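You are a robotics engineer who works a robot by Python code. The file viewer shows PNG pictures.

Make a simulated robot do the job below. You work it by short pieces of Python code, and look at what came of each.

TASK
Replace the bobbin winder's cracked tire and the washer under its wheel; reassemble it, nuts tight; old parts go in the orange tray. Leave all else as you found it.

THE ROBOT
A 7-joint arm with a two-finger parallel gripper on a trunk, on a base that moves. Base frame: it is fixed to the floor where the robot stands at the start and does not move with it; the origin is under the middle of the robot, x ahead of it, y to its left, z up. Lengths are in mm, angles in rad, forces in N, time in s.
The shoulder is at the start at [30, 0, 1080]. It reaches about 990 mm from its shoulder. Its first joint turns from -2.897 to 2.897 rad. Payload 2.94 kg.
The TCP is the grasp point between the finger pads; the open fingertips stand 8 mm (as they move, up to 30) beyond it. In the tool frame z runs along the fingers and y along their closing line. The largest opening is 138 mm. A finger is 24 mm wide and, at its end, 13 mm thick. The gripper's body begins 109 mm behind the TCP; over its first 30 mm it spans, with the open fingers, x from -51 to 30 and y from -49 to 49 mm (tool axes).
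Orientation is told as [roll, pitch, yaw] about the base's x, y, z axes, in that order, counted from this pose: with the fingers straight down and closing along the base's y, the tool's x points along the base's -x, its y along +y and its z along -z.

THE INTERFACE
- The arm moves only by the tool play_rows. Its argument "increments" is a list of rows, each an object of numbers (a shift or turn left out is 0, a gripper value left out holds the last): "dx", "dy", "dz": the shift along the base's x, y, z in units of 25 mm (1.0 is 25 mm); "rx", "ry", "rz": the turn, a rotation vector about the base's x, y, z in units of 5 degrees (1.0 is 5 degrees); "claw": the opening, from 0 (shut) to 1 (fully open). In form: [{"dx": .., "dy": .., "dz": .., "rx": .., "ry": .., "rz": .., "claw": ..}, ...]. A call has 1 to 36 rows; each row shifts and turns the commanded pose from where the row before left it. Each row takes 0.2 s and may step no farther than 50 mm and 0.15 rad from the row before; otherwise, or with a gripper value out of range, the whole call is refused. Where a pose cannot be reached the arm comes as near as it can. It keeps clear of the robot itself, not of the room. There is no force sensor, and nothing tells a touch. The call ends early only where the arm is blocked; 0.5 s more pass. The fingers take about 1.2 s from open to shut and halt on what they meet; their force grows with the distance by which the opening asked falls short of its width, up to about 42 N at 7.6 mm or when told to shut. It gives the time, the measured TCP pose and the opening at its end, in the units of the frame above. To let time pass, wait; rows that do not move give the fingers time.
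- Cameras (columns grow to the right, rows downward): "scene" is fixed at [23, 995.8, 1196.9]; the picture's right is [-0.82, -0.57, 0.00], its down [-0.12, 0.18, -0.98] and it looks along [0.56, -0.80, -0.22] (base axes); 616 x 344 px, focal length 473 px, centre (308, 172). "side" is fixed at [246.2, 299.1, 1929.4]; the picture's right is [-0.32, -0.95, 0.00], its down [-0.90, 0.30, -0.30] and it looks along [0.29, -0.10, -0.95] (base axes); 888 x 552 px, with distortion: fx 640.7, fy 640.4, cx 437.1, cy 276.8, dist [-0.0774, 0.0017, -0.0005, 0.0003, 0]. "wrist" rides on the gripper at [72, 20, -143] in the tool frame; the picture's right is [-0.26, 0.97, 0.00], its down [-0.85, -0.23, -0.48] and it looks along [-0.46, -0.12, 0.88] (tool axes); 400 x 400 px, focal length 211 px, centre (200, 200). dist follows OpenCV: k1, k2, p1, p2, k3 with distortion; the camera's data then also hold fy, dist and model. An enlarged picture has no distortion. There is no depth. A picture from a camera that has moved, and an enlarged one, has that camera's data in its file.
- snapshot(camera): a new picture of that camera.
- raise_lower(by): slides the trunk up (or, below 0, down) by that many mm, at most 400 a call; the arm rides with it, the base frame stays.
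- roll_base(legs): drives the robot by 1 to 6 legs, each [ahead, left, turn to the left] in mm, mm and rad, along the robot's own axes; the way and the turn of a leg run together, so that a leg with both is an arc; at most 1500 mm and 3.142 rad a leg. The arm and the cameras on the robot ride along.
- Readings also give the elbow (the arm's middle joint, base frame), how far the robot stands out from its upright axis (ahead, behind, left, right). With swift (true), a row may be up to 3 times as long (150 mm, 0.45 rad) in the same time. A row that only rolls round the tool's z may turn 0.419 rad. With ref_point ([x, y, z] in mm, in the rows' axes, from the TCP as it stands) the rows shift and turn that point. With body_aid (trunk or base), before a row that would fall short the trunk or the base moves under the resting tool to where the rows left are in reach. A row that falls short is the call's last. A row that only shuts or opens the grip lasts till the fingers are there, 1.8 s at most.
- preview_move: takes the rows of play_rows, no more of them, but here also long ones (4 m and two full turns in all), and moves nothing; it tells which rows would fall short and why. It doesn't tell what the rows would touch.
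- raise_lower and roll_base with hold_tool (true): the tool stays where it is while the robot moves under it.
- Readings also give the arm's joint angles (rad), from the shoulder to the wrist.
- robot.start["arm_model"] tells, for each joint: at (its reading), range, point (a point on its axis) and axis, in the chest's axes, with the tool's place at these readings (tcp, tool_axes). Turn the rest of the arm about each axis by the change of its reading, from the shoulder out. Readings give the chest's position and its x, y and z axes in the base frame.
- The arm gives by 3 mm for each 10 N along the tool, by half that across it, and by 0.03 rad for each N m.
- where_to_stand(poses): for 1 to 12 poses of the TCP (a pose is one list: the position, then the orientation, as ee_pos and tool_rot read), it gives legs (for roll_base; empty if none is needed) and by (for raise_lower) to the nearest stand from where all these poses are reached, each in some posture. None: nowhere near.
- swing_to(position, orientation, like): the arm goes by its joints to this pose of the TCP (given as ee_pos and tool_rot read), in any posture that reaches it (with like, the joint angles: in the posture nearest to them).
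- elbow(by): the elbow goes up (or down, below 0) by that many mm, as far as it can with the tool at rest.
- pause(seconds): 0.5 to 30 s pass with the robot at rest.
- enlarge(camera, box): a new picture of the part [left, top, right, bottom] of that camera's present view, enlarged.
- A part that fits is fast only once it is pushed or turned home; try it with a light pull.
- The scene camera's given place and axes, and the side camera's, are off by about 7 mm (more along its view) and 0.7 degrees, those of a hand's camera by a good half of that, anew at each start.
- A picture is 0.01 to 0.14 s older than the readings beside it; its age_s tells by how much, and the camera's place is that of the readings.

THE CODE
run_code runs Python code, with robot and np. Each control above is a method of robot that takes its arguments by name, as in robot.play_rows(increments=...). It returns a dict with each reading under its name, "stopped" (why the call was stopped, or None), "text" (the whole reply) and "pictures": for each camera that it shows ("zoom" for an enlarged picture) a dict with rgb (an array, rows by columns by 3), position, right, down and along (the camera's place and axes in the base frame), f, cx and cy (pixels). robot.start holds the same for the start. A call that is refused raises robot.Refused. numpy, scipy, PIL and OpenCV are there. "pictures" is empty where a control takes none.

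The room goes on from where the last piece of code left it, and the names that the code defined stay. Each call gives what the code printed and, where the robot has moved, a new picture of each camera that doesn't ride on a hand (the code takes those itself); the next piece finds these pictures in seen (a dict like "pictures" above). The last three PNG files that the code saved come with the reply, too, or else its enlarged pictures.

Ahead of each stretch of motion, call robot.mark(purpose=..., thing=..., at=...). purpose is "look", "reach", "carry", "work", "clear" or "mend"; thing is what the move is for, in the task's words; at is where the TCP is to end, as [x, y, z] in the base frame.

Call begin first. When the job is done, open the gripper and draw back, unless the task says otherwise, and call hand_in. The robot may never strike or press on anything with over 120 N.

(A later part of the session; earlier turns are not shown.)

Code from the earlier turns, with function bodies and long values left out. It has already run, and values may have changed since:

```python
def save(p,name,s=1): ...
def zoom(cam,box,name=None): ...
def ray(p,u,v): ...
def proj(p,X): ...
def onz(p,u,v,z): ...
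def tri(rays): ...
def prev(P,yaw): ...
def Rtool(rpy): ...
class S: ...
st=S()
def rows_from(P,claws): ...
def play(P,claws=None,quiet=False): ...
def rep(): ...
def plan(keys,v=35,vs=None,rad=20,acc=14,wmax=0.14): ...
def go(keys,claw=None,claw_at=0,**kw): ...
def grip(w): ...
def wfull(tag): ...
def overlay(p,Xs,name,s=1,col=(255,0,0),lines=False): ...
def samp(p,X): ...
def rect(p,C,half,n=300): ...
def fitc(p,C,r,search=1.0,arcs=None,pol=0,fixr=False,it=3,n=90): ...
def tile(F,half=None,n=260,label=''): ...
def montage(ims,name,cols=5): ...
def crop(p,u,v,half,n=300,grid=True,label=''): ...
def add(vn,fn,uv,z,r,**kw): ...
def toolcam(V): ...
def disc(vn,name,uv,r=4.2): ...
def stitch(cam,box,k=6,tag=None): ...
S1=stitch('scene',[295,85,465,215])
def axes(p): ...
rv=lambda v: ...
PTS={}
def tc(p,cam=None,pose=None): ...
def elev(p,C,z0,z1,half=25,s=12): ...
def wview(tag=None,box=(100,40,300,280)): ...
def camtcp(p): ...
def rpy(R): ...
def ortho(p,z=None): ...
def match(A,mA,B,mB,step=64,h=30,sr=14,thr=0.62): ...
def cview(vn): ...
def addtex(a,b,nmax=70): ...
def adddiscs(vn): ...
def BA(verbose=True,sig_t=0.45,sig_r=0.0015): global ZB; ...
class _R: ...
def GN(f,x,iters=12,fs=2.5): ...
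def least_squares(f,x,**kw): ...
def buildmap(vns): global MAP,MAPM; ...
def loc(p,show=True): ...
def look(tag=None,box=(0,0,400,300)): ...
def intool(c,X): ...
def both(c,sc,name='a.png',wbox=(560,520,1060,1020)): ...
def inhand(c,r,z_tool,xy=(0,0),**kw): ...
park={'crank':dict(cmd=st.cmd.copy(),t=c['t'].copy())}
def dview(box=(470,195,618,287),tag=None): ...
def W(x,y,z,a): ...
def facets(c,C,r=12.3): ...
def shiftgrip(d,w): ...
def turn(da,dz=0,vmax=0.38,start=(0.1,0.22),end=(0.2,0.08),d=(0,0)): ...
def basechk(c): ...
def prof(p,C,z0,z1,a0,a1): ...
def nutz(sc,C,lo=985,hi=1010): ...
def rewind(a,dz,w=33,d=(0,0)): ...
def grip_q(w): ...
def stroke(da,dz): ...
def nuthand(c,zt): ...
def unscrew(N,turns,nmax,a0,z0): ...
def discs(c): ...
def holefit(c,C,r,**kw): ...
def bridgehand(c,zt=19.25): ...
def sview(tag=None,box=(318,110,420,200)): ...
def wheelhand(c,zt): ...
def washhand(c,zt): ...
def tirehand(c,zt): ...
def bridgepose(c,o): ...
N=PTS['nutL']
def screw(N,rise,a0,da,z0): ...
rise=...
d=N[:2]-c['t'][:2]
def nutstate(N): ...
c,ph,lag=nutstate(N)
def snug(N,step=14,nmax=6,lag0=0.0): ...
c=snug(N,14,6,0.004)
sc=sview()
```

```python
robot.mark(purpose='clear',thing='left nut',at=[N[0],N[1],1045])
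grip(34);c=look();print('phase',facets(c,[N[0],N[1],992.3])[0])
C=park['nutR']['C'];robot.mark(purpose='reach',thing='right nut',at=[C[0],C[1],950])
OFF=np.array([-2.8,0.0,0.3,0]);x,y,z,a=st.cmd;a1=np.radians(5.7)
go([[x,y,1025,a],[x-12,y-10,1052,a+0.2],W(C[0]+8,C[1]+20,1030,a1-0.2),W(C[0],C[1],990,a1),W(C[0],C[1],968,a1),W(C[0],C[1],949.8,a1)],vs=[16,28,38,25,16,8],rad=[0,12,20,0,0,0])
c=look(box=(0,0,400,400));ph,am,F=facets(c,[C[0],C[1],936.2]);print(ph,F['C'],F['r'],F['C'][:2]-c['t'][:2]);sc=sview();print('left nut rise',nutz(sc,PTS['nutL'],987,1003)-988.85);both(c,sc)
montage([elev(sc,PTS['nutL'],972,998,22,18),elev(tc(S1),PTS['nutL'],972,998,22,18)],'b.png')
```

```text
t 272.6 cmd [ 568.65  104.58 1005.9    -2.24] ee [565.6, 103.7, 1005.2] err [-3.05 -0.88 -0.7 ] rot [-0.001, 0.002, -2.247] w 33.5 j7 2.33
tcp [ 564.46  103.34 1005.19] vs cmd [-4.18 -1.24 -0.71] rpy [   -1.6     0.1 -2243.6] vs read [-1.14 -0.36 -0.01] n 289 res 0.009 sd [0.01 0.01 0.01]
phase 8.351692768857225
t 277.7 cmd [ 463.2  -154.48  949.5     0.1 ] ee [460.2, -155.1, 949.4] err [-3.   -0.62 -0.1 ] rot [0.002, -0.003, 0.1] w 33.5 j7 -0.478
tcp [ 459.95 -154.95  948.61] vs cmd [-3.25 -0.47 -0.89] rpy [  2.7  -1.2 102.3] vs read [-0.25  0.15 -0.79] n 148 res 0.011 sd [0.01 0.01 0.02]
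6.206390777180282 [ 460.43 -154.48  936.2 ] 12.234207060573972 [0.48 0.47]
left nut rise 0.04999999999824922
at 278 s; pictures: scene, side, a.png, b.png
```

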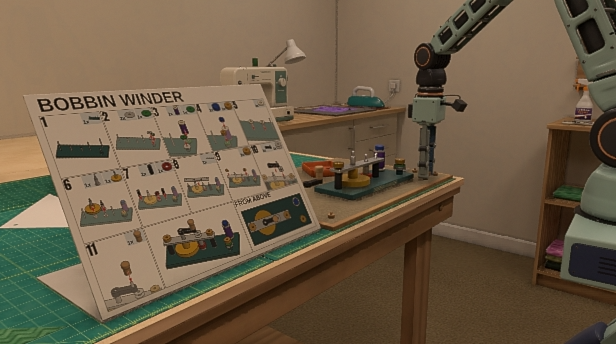

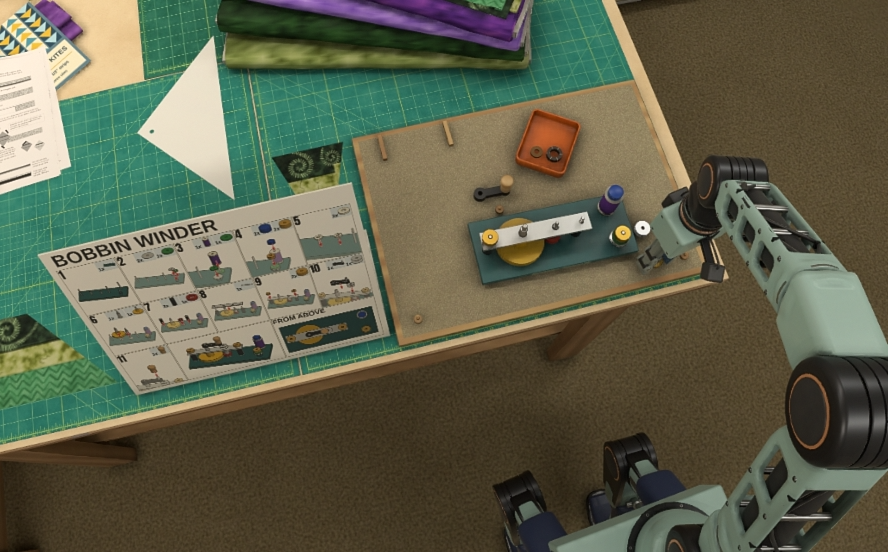

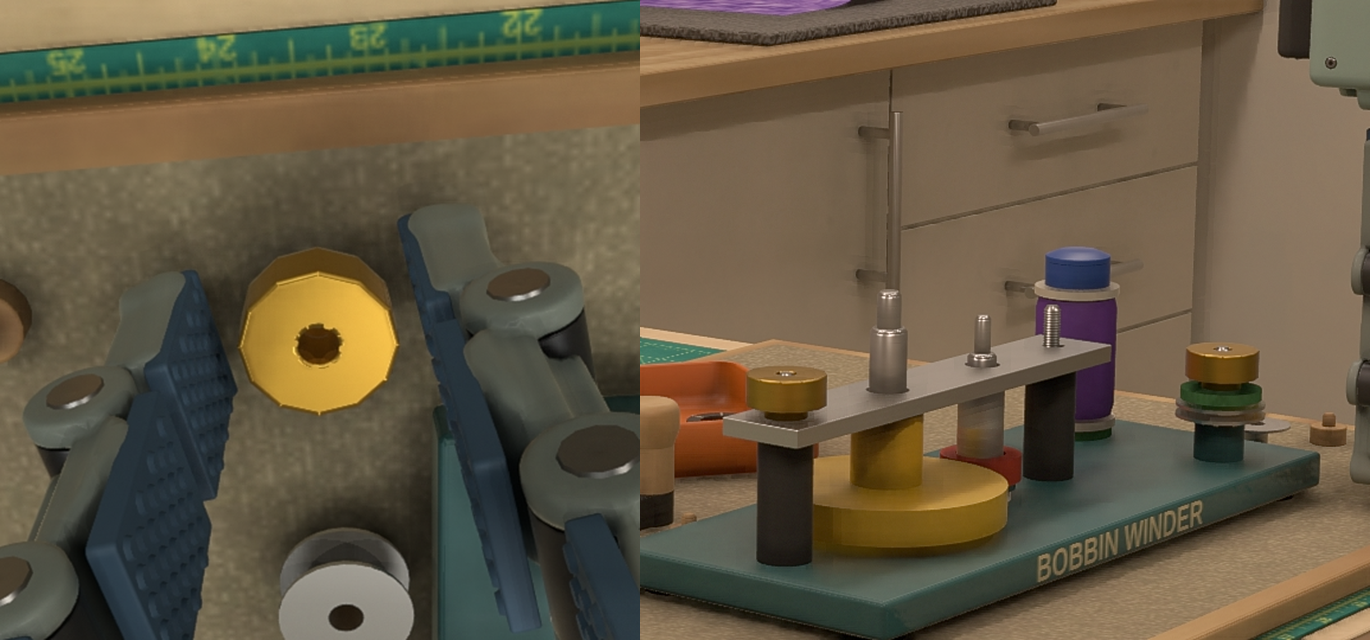

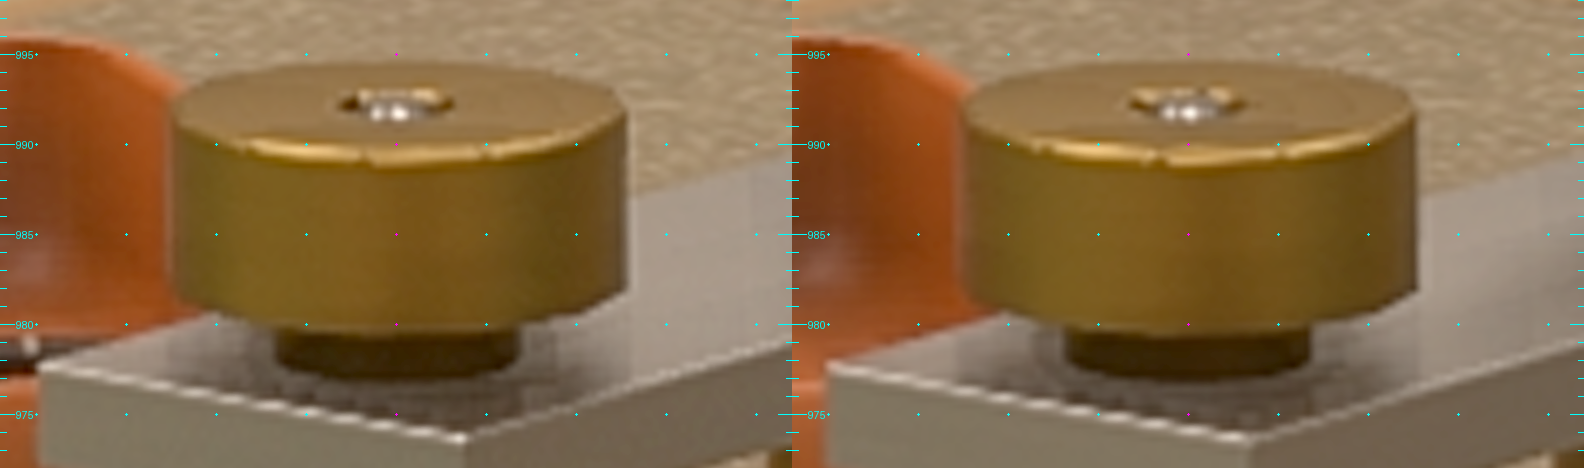

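```python
shiftgrip([0.35,0.25,0.6],0)
c=look(box=(0,0,400,400));ZNT=c['t'][2]-936.2;F,F2=nuthand(c,ZNT);print(ZNT,facets(c,F2['C'])[0],np.degrees(rpy(c['R'])[2])%30)
h=intool(c,F['C']);N=PTS['nutR'];a1=np.radians(150.0);T=N[:2]-(Rtool([0,0,a1])@h)[:2]
robot.mark(purpose='carry',thing='right nut',at=[N[0],N[1],1010])
OFF=np.array([-3.6,-0.4,-0.2,0]);x,y,z,a=st.cmd
go([[x,y,972,a],[x+6,y+12,1040,a+0.55],W(T[0]-3,T[1]-3,1046,a1-0.04),W(T[0],T[1],1034,a1),W(T[0],T[1],994.8+14+ZNT,a1)],vs=[10,28,30,12,6],rad=[0,22,6,3,0])
c=look();F,F2=nuthand(c,ZNT);print(N[:2]-F2['C'][:2],N[:2]-F['C'][:2]);sc=sview();both(c,sc);elev(sc,N,972,1015,22,12).save('b.png')
```

```text
t 278.5 cmd [ 463.55 -154.23  950.1     0.1 ] ee [460.1, -155.0, 949.3] err [-3.45 -0.77 -0.8 ] rot [0.002, -0.003, 0.1] w 26.4 j7 -0.478
tcp [ 459.8  -154.9   948.43] vs cmd [-3.76 -0.67 -1.67] rpy [  2.7  -1.4 102.2] vs read [-0.3   0.1  -0.87] n 145 res 0.010 sd [0.01 0.01 0.02]
hole [-0.63  0.17 12.24] r 3.72 rim [-0.67  0.04 12.24] r 12.24
12.234739120114796 5.59545676185396 5.8545031257544045
t 283.9 cmd [ 553.18  -46.33 1021.23    2.62] ee [549.5, -47.6, 1020.4] err [-3.68 -1.27 -0.83] rot [-0.005, 0.003, 2.62] w 26.4 j7 -2.58
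tcp [ 549.23  -46.79 1020.27] vs cmd [-3.95 -0.46 -0.97] rpy [  -5.4    4.  2620.8] vs read [-0.27  0.81 -0.13] n 296 res 0.011 sd [0.01 0.01 0.01]
hole [-0.76  0.06 12.23] r 3.60 rim [-0.73  0.   12.23] r 12.35
[ 0.29 -0.17] [ 0.35 -0.13]
at 284 s; pictures: scene, side, a.png, b.png
```

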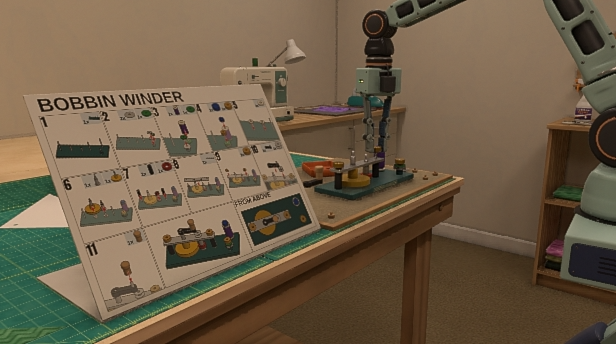

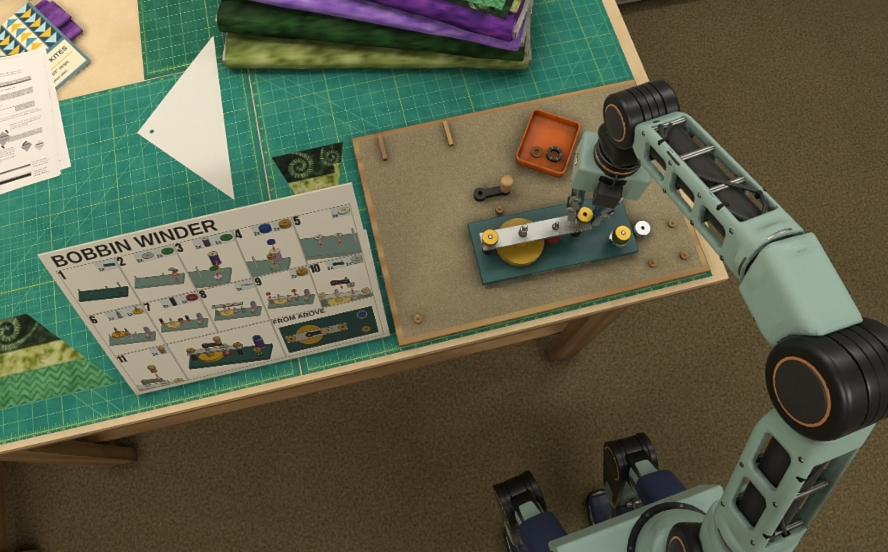

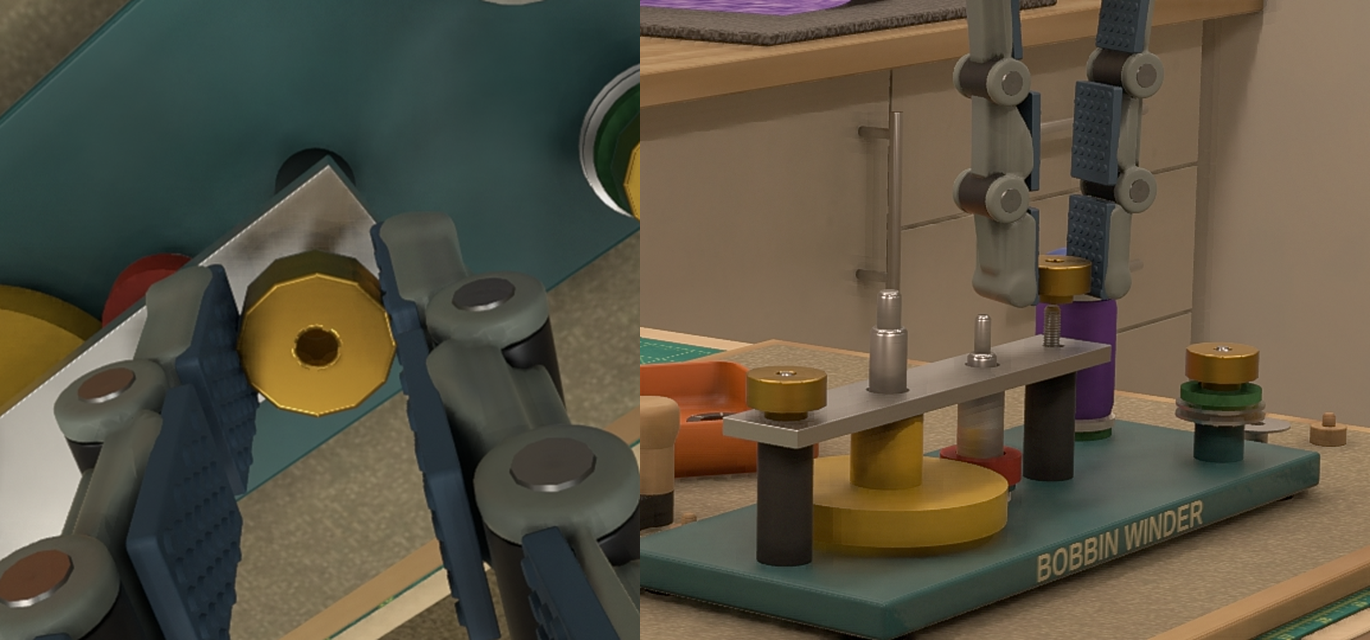

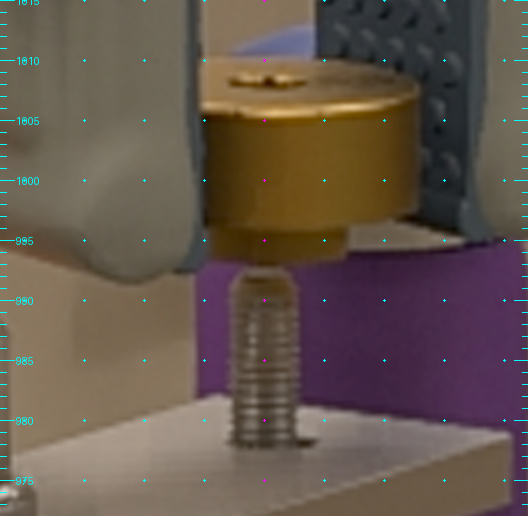

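```python
x,y,z,a=st.cmd;x+=0.25;y-=0.12
play([[x,y,z-1,a],[x,y,z-2.8,a],[x,y,z-5.5,a],[x,y,z-8.5,a],[x,y,z-11.3,a],[x,y,1008.4,a],[x,y,1007.4,a]])
c=look();sc=sview();r0=nutz(sc,N,987,1003)-989.1;print('rise',r0,c['t'][2]-ZNT-992.2,intool(c,N))
assert 3.5<r0<4.6
robot.mark(purpose='work',thing='right nut',at=[N[0],N[1],1006])
Pn=[st.cmd+[-0.1,0.05,-0.1,-0.06],st.cmd+[-0.3,0.15,-0.2,-0.18],st.cmd+[-0.5,0.3,-0.3,-0.32]];old=st.cmd.copy();st.cmd=Pn[-1];Pn+=turn(np.radians(-174)-Pn[-1][3],start=(0.22,0.3),vmax=0.36,end=(0.24,0.1));st.cmd=old
play(Pn)
c=look();sc=sview();print('rise by hand',c['t'][2]-ZNT-992.2,intool(c,N));F,F2=nuthand(c,ZNT);print(facets(c,F2['C'])[0],np.degrees(rpy(c['R'])[2])%30,st.last['joint angles']);basechk(c);both(c,sc)
```

```text
t 285.5 cmd [ 553.43  -46.45 1007.4     2.62] ee [550.9, -47.8, 1007.6] err [-2.53 -1.35  0.2 ] rot [0.003, 0.0, 2.62] w 26.4 j7 -2.567
tcp [ 549.59  -46.88 1008.16] vs cmd [-3.84 -0.43  0.76] rpy [   2.8    2.2 2620.5] vs read [-1.31  0.92  0.56] n 259 res 0.010 sd [0.01 0.01 0.01]
rise 4.049999999994384 3.7215858747938455 [-0.75  0.   15.62]
t 289.9 cmd [ 552.93  -46.15 1007.1    -3.04] ee [551.6, -47.5, 1007.5] err [-1.33 -1.35  0.4 ] rot [-0.001, 0.003, -3.037] w 26.4 j7 2.674
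tcp [ 549.6   -46.54 1007.11] vs cmd [-3.33 -0.39  0.01] rpy [   -1.7     3.4 -3035.5] vs read [-2.    0.96 -0.39] n 217 res 0.009 sd [0.01 0.01 0.01]
rise by hand 2.671208084146997 [-0.7  -0.02 14.56]
hole [-0.67 -0.03 12.23] r 3.61 rim [-0.69 -0.05 12.23] r 12.34
6.64867407795147 6.076337334838172 [-0.403, 0.541, -0.703, 1.532, 0.368, 1.203, 2.674]
nutL [0.06 0.03 0.  ] r 2.06 e 0.00
nutT [-0.44 -0.14  0.  ] r 2.08 e 0.01
nutR [-0.02 -0.05  0.  ] r 2.03 e 0.00
at 290 s; pictures: scene, side, a.png
```

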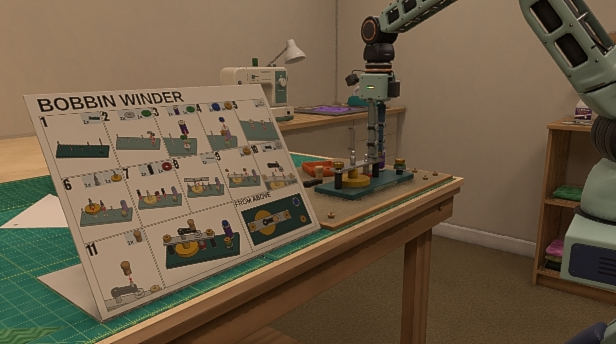

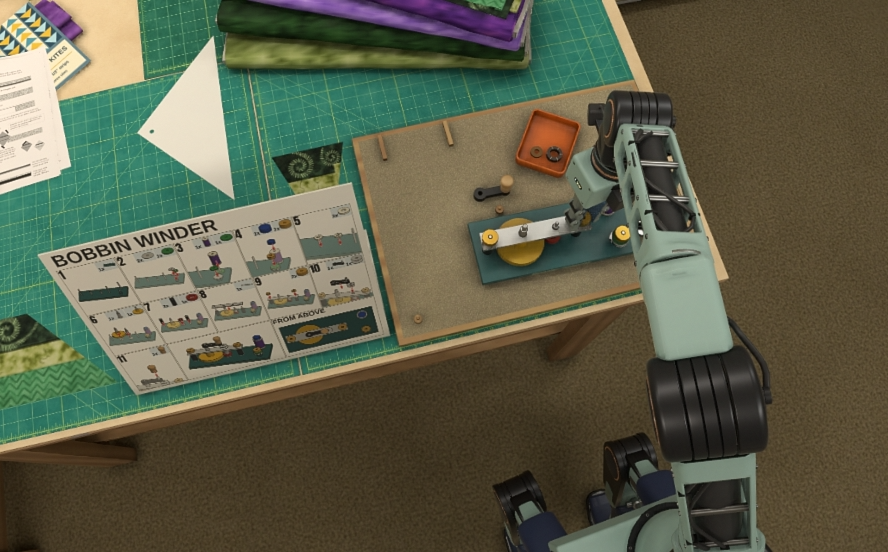

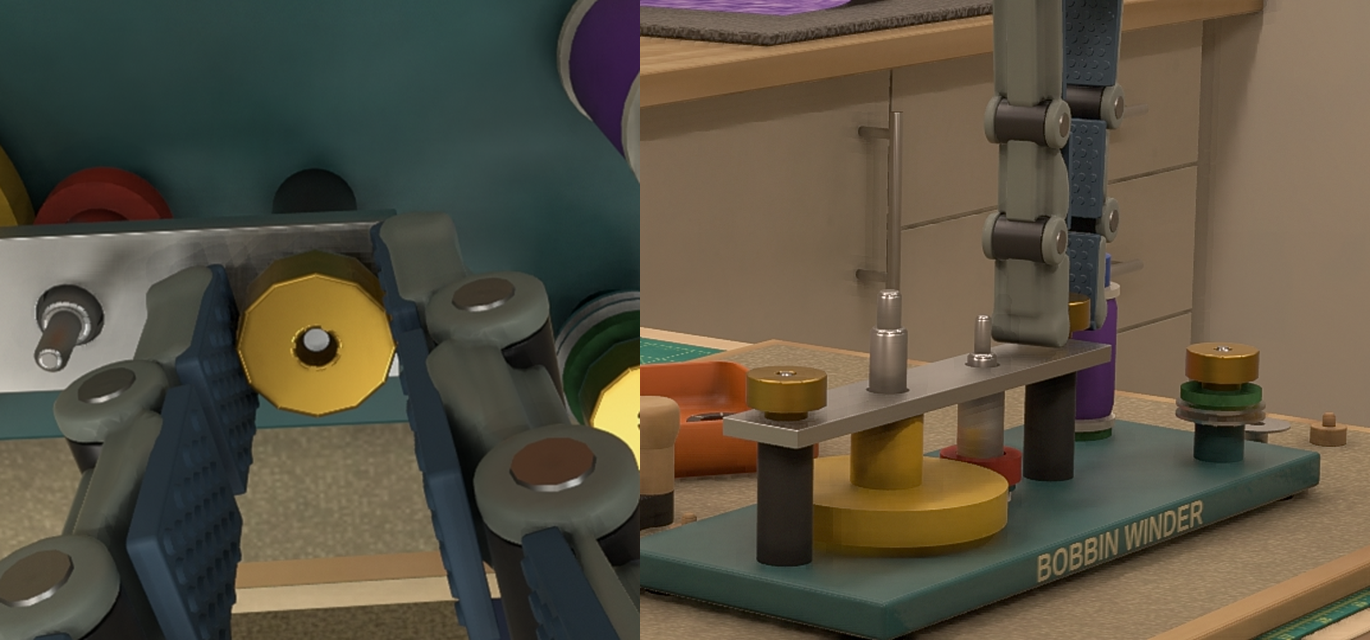

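```python
rise=3.15
for i in range(3):
    rise=screw(N,rise,126.6,300,989.1)
c=look();sc=sview();ph=facets(c,[N[0],N[1],992.2+rise])[0];print(rise,intool(c,N),ph);basechk(c);both(c,sc)
```

```text
tcp [ 548.29  -46.01 1008.15] vs cmd [-4.64  0.14 -1.1 ] rpy [   2.3   -1.5 2214.8] vs read [-1.31  1.09 -0.55] n 316 res 0.010 sd [0.01 0.01 0.01]
  open: rise 3.10 phase 6.5 off [ 0.66 -0.56]
t 294.9 cmd [ 553.4   -46.54 1009.25    2.21] ee [549.9, -47.0, 1008.5] err [-3.5  -0.46 -0.75] rot [0.005, -0.004, 2.212] w 24.8 j7 -2.178
t 298.5 cmd [ 553.4   -46.54 1008.32   -3.03] ee [548.8, -48.4, 1006.5] err [-4.6  -1.86 -1.82] rot [0.0, 0.003, -3.029] w 24.4 j7 2.662
tcp [ 548.87  -46.19 1006.76] vs cmd [-4.52  0.35 -1.65] rpy [   2.8   -0.2 2216.4] vs read [-0.93  1.51 -0.54] n 312 res 0.009 sd [0.01 0.01 0.01]
  open: rise 2.30 phase 13.7 off [ 0.08 -0.38]
t 303.4 cmd [ 553.45  -46.8  1008.42    2.21] ee [549.9, -47.8, 1007.4] err [-3.55 -1.   -1.02] rot [0.005, 0.0, 2.217] w 25.8 j7 -2.182
t 307.1 cmd [ 553.45  -46.8  1007.48   -3.03] ee [550.0, -47.4, 1005.8] err [-3.45 -0.6  -1.68] rot [-0.004, -0.004, -3.024] w 25.8 j7 2.655
tcp [ 548.91  -46.75 1006.61] vs cmd [-4.55  0.05 -0.97] rpy [   1.7   -0.5 2213.3] vs read [-1.49  0.75 -0.09] n 309 res 0.010 sd [0.01 0.01 0.01]
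  open: rise 1.45 phase 12.1 off [0.05 0.19]
t 315.9 cmd [ 553.45  -46.8  1006.65   -3.03] ee [550.6, -47.9, 1007.0] err [-2.85 -1.1   0.35] rot [-0.001, -0.003, -3.025] w 25.6 j7 2.658
tcp [ 549.18  -46.64 1005.62] vs cmd [-4.28  0.16 -1.03] rpy [   -3.     -0.6 -3026.5] vs read [-1.42  1.26 -1.38] n 225 res 0.012 sd [0.01 0.01 0.01]
0.6499999999999996 [-0.2  -0.06 13.08] 11.190320709397165
nutL [0.06 0.02 0.  ] r 2.06 e 0.00
nutT [-0.44 -0.16  0.  ] r 2.09 e 0.00
nutR [ 0.02 -0.07  0.  ] r 2.06 e 0.00
at 316 s; pictures: scene, side, a.png
```

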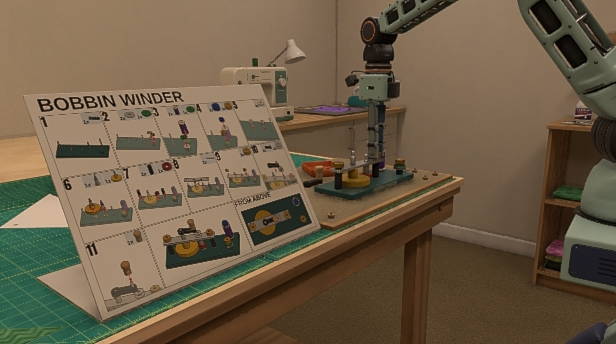

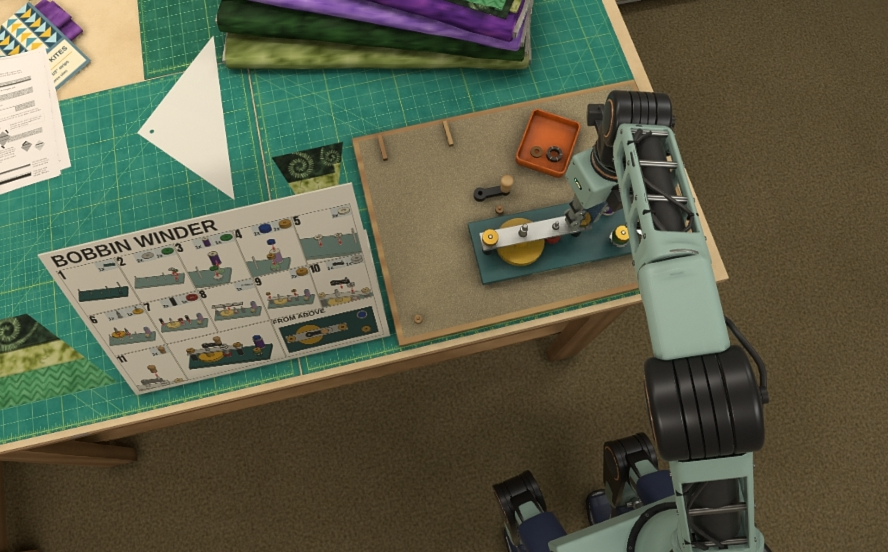

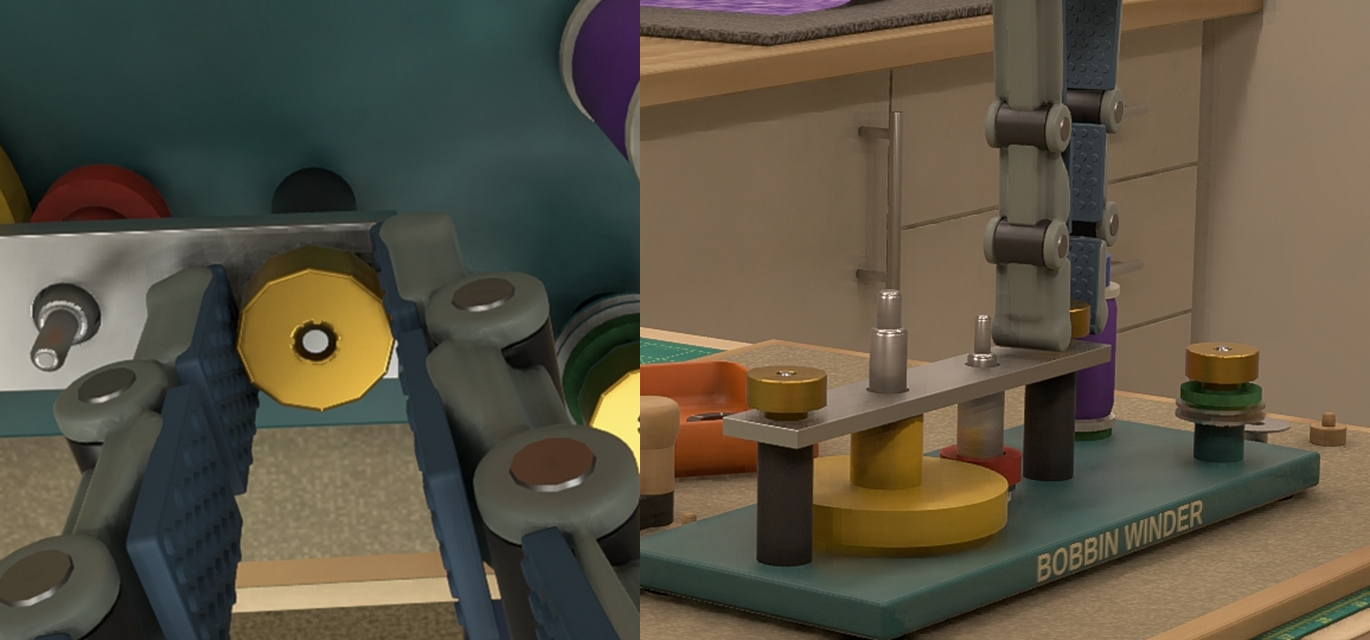

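```python
rewind(np.radians(131.2),1007.4-st.cmd[2])
c=look();sc=sview();ph=facets(c,[N[0],N[1],992.8])[0];d=N[:2]-c['t'][:2];print('rise %.2f phase %.1f'%(nutz(sc,N,987,1003)-989.1,ph),d)
if np.abs(d).max()>0.35: shiftgrip([d[0]*0.7,d[1]*0.7,0],0)
else: grip(0)
c,ph,lag=nutstate(N)
stroke(np.radians(-232),-0.7)
c=snug(N,16,5,0.004);basechk(c);sc=sview();both(c,sc)
```

```text
tcp [ 549.03  -46.66 1006.36] vs cmd [-4.43  0.14 -1.04] rpy [  -1.9   -0.9 2293. ] vs read [-1.47  0.64  0.06] n 304 res 0.010 sd [0.01 0.01 0.01]
rise 0.60 phase 11.6 [-0.07  0.09]
t 320.8 cmd [ 553.45  -46.8  1007.4     2.29] ee [550.4, -47.2, 1006.2] err [-3.05 -0.4  -1.2 ] rot [-0.002, -0.001, 2.292] w 25.3 j7 -2.257
tcp [ 548.89  -46.53 1006.33] vs cmd [-4.56  0.27 -1.07] rpy [  -1.7   -0.8 2291.8] vs read [-1.51  0.67  0.13] n 295 res 0.010 sd [0.01 0.01 0.01]
   yaw 131.2 lag 1.9 mrad nut phase 10.5, against the hand -0.9 w 25.3
t 323.8 cmd [ 553.45  -46.8  1006.7    -1.76] ee [550.0, -47.1, 1006.5] err [-3.45 -0.3  -0.2 ] rot [-0.002, 0.001, -1.751] w 24.0 j7 1.494
tcp [ 549.    -46.82 1005.57] vs cmd [-4.46 -0.01 -1.13] rpy [   -2.6     2.7 -1751.9] vs read [-1.    0.28 -0.93] n 229 res 0.010 sd [0.01 0.01 0.01]
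   yaw -100.8 lag 7.4 mrad nut phase 27.8, against the hand 8.2 w 24.0
tcp [ 548.91  -46.94 1005.55] vs cmd [-4.54 -0.14 -1.15] rpy [   -3.4     3.7 -2025.5] vs read [-1.19  0.36 -0.85] n 201 res 0.011 sd [0.01 0.01 0.01]
   yaw -116.8 lag 13.1 mrad nut phase 12.0, against the hand 8.0 w 24.0
   nut moved 15.8
tcp [ 548.62  -46.98 1005.53] vs cmd [-4.83 -0.18 -1.17] rpy [    0.9     3.3 -2299.8] vs read [-1.28  0.52 -0.87] n 180 res 0.010 sd [0.01 0.01 0.01]
   yaw -132.8 lag 18.0 mrad nut phase 26.6, against the hand 8.4 w 24.4
   nut moved 15.3
tcp [ 548.45  -47.07 1005.55] vs cmd [-5.   -0.26 -1.15] rpy [   -3.      2.8 -2571.1] vs read [-3.05  0.73 -0.25] n 197 res 0.011 sd [0.01 0.01 0.01]
   yaw -148.8 lag 26.0 mrad nut phase 16.7, against the hand 14.0 w 24.9
   nut moved 9.9
nutT [0.18 0.03 0.  ] r 2.73 e 0.05
nutR [ 0.03 -0.09  0.  ] r 2.07 e 0.00
at 327 s; pictures: scene, side, a.png
```

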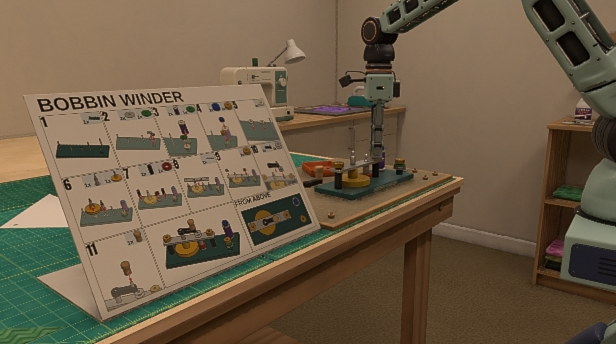

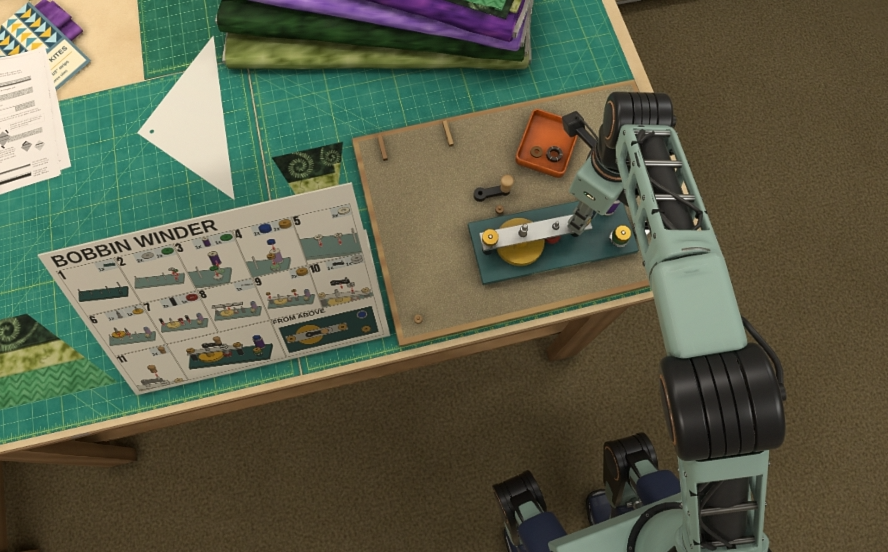

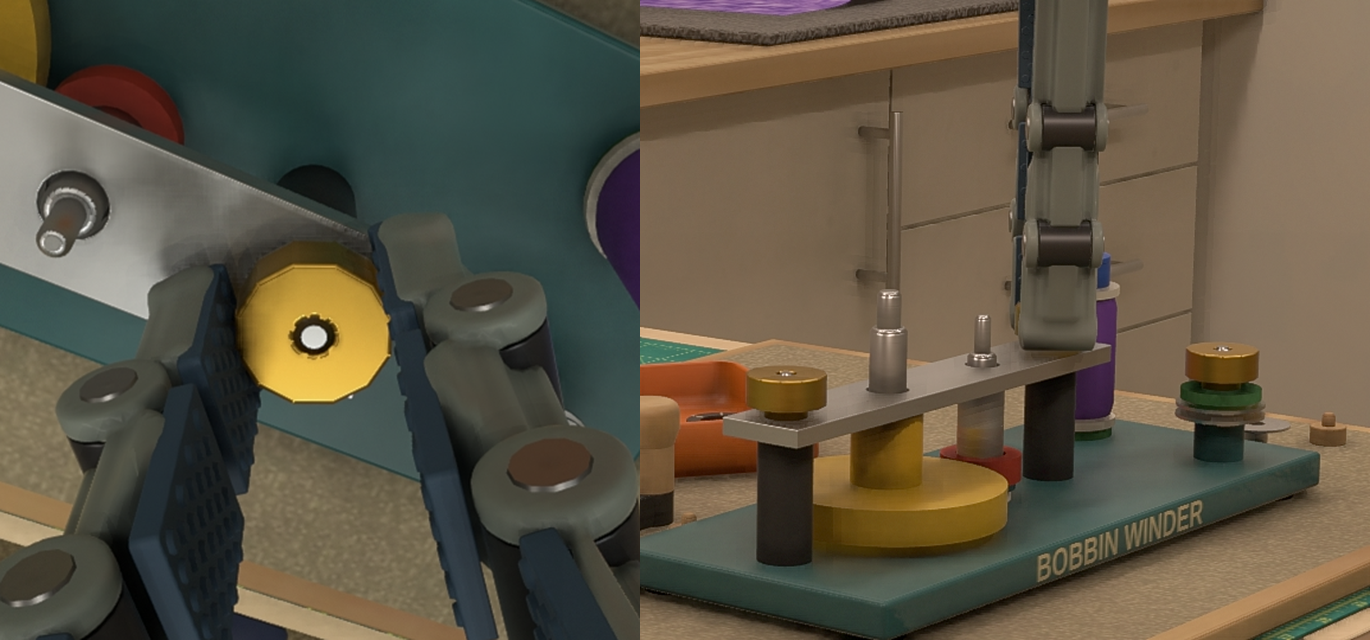

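```python
play(turn(np.radians(-22)),quiet=True)
c,ph,lag=nutstate(N);basechk(c);sc=sview();both(c,sc)
```

```text
tcp [ 548.77  -46.72 1005.47] vs cmd [-4.68  0.09 -1.23] rpy [   -4.1     3.2 -2967. ] vs read [-3.13  0.88 -0.33] n 195 res 0.008 sd [0.01 0.01 0.01]
   yaw -170.8 lag 14.0 mrad nut phase 16.9, against the hand 6.9 w 25.6
nutL [0.08 0.   0.  ] r 2.06 e 0.00
nutT [-0.41 -0.16  0.  ] r 2.10 e 0.00
nutR [ 0.02 -0.08  0.  ] r 2.06 e 0.00
at 328 s; pictures: scene, side, a.png
```

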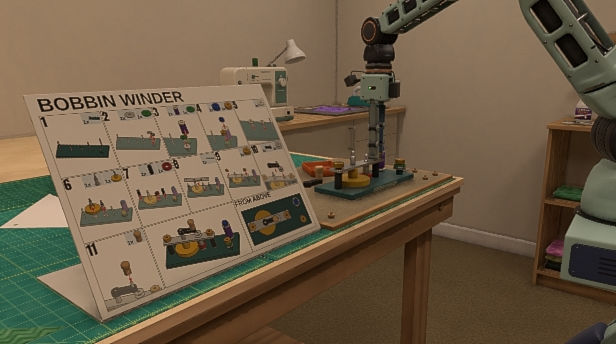

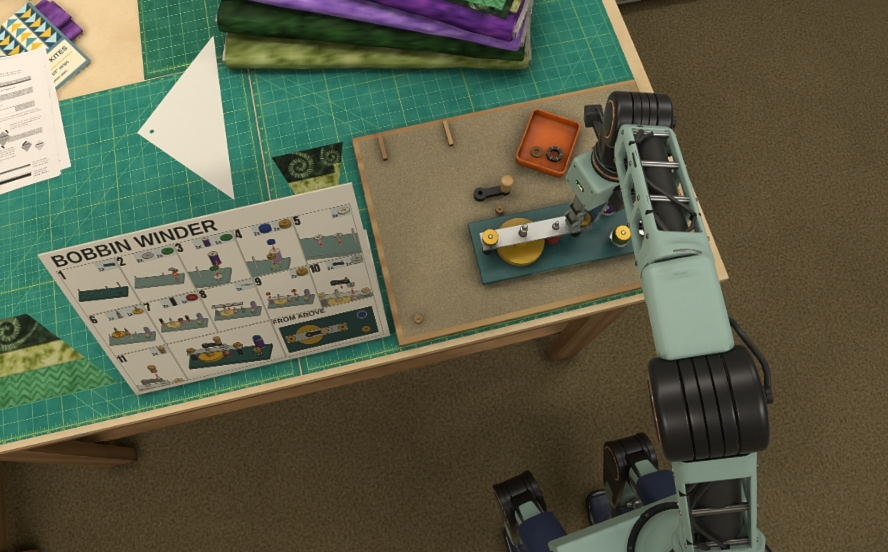

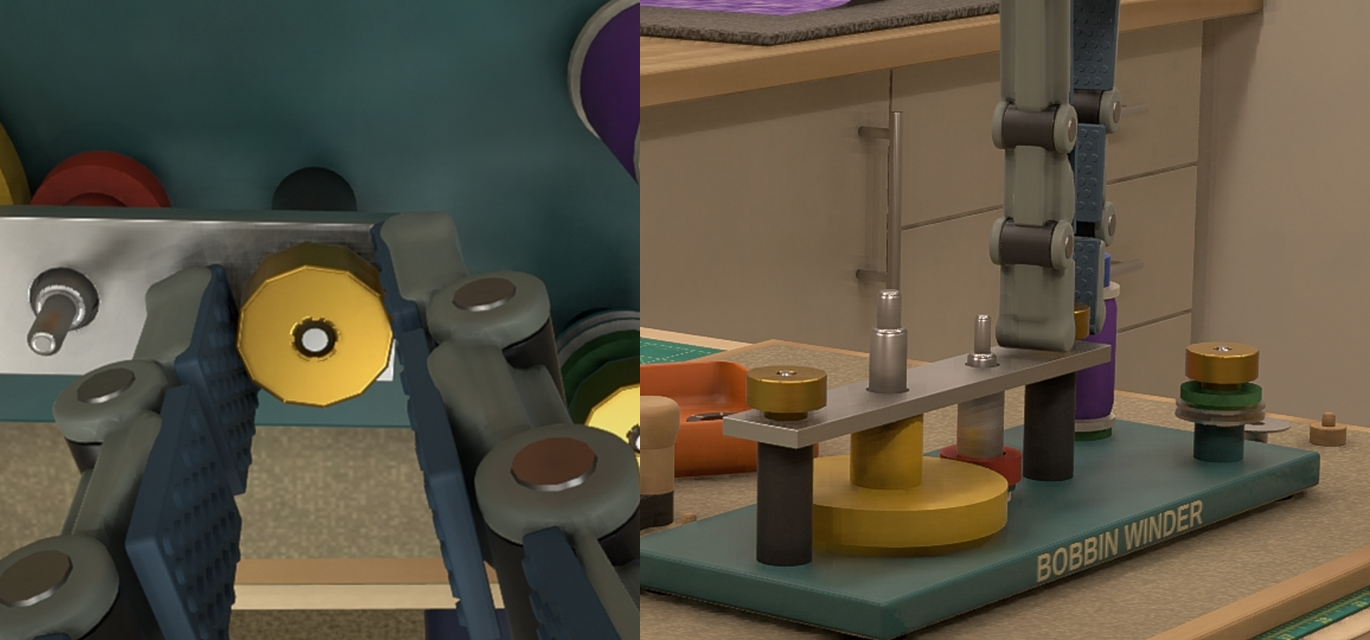

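```python
robot.mark(purpose='clear',thing='right nut',at=[N[0],N[1],1045])
grip(34);c=look();Ft=fitc(c,[553.3,-4,995.2],1.8,search=0.9);print('phase',facets(c,[N[0],N[1],992.3])[0],'spindle',Ft['C'],Ft['r'],Ft['res'])
C=park['bobbin']['C'];robot.mark(purpose='reach',thing='bobbin',at=[C[0],C[1],946])
OFF=np.array([-4.0,-0.1,-1.0,0]);x,y,z,a=st.cmd;a1=-1.677
go([[x,y,1028,a],[x-4,y-8,1052,a+0.15],W(C[0]+1,C[1]+4,1048,a1-0.03),W(C[0],C[1],1010,a1),W(C[0],C[1],968,a1),W(C[0],C[1],946.2,a1)],vs=[16,25,35,28,22,8],rad=[0,10,15,0,0,0],claw=38,claw_at=0.4)
c=look(box=(0,0,400,400));F=fitc(c,[C[0],C[1],933.65],3.3,search=0.8);Fo=fitc(c,[C[0],C[1],933.65],12.7,search=0.8);print(F['C'],F['r'],Fo['C'],Fo['r'],F['C'][:2]-c['t'][:2]);sc=sview();print('right nut rise',nutz(sc,PTS['nutR'],987,1003)-989.1);both(c,sc)
montage([elev(sc,PTS['nutR'],972,998,22,18),elev(tc(S1),PTS['nutR'],972,998,22,18)],'b.png')
```

```text
t 328.4 cmd [ 553.45  -46.8  1006.7    -2.98] ee [552.0, -48.0, 1005.8] err [-1.45 -1.2  -0.9 ] rot [-0.003, 0.003, -2.977] w 33.7 j7 2.613
tcp [ 548.85  -47.08 1005.55] vs cmd [-4.61 -0.28 -1.15] rpy [   -4.      3.8 -2978. ] vs read [-3.15  0.92 -0.25] n 200 res 0.008 sd [0.01 0.01 0.01]
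phase 17.437759324740945 spindle [553.59  -4.11 995.2 ] 1.8361678918619655 0.057886595261079025
t 332.4 cmd [ 523.8  -158.35  947.2    -1.68] ee [520.0, -159.1, 946.2] err [-3.8  -0.75 -1.  ] rot [0.0, 0.005, -1.672] w 37.5 j7 1.148
tcp [ 519.58 -158.91  945.21] vs cmd [-4.22 -0.56 -1.99] rpy [   -0.9     4.9 -1671.8] vs read [-0.42  0.19 -0.99] n 97 res 0.010 sd [0.01 0.01 0.01]
[ 519.8  -158.45  933.65] 3.3045453422546616 [ 519.81 -158.39  933.65] 12.694800125591911 [0.21 0.46]
right nut rise -1.9326762412674725e-12
at 332 s; pictures: scene, side, a.png, b.png
```

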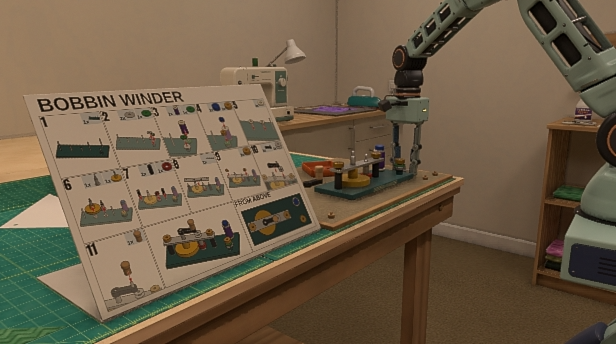

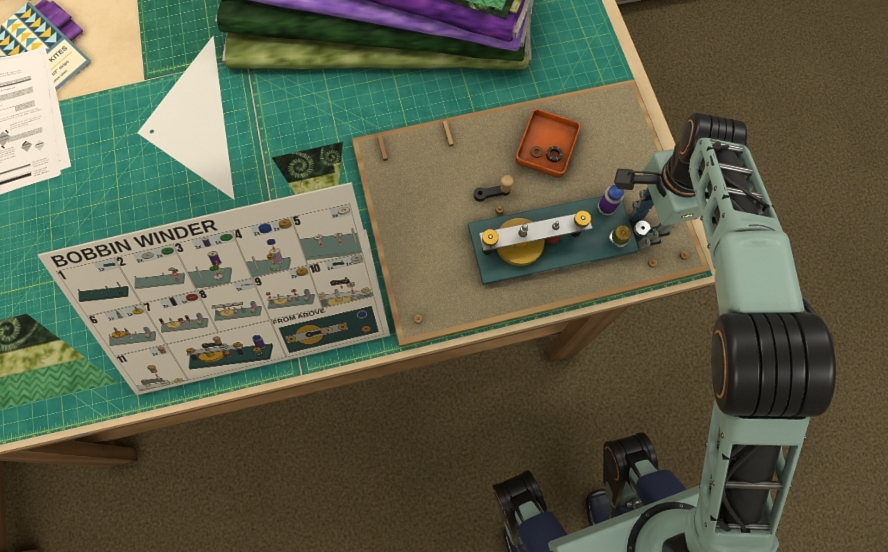

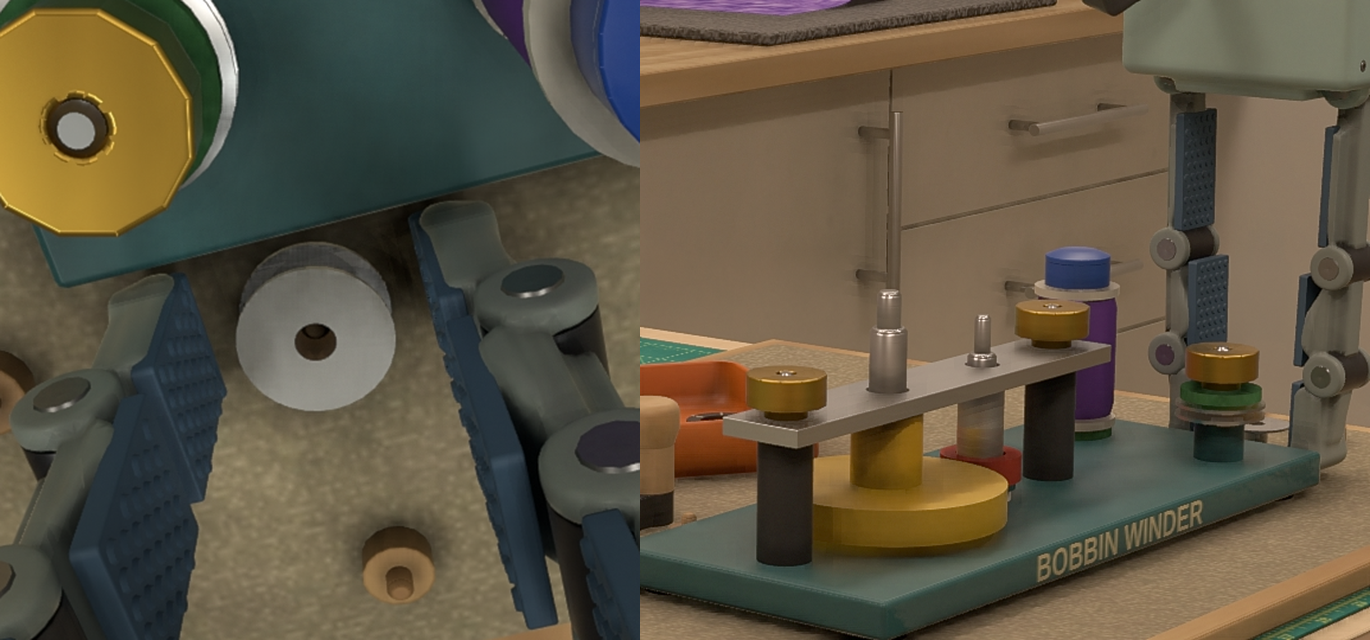

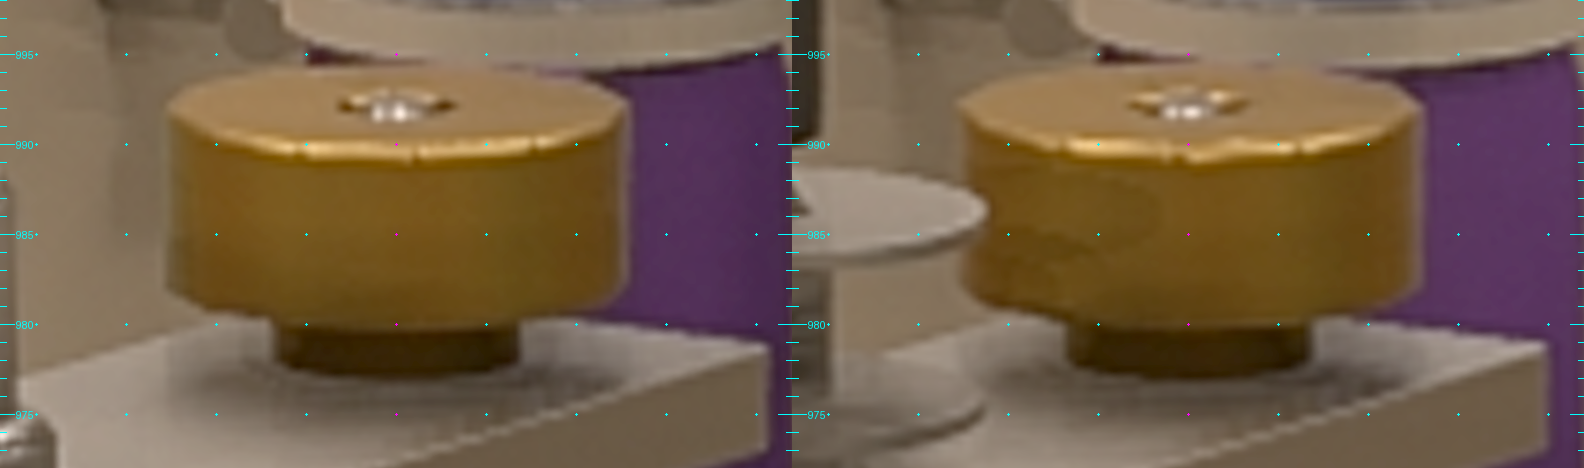

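```python
shiftgrip([0.15,0.3,0.6],20.5)
c=look(box=(0,0,400,400));ZBO=c['t'][2]-933.65
def bobhand(c,zt):
    F,h=inhand(c,3.3,zt,pol=1,search=0.7);Fo,ho=inhand(c,12.7,zt,search=0.7,arcs=[(60,130),(230,300)]);print('hole',h,'r %.2f e %.2f'%(F['r'],F['res']),'rim',ho,'r %.2f'%Fo['r']);return F,Fo
F,Fo=bobhand(c,ZBO);print(ZBO);dxy=(c['R']@intool(c,F['C']))[:2]
SPN=np.array([553.5,-4.1,995.2]);robot.mark(purpose='carry',thing='bobbin',at=[SPN[0],SPN[1],1005])
OFF=np.array([-4.4,-0.3,-1.2,0]);x,y,z,a=st.cmd;T=SPN[:2]-dxy
go([[x,y,968,a],[x,y,1046,a],W(T[0],T[1]-6,1048,a),W(T[0],T[1],1036,a),W(T[0],T[1],997.6+11.5+ZBO,a)],vs=[10,30,35,14,6],rad=[0,18,10,3,0])
c=look();F,Fo=bobhand(c,ZBO);print(SPN[:2]-F['C'][:2]);sc=sview();both(c,sc);elev(sc,SPN,975,1015,22,13).save('b.png')
```

```text
t 333.2 cmd [ 523.95 -158.05  947.8    -1.68] ee [521.3, -159.0, 946.3] err [-2.65 -0.95 -1.5 ] rot [0.0, 0.005, -1.672] w 25.5 j7 1.15
tcp [ 519.8  -159.02  946.24] vs cmd [-4.15 -0.97 -1.56] rpy [   -0.3     4.8 -1671.7] vs read [-1.5  -0.02 -0.06] n 101 res 0.010 sd [0.01 0.01 0.01]
hole [ 0.4  -0.03 12.59] r 3.31 e 0.00 rim [ 0.57  0.06 12.59] r 12.82
12.587607537204917
t 336.3 cmd [ 557.89   -4.27 1022.89   -1.68] ee [554.4, -5.3, 1023.2] err [-3.49 -1.03  0.31] rot [0.0, 0.005, -1.672] w 25.5 j7 1.513
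tcp [ 553.35   -4.53 1021.64] vs cmd [-4.54 -0.27 -1.25] rpy [   -1.2     5.2 -1672. ] vs read [-1.05  0.77 -1.56] n 292 res 0.009 sd [0.01 0.01 0.01]
hole [ 0.41 -0.03 12.59] r 3.33 e 0.00 rim [ 0.61  0.15 12.59] r 12.85
[ 0.15 -0.05]
at 336 s; pictures: scene, side, a.png, b.png
```

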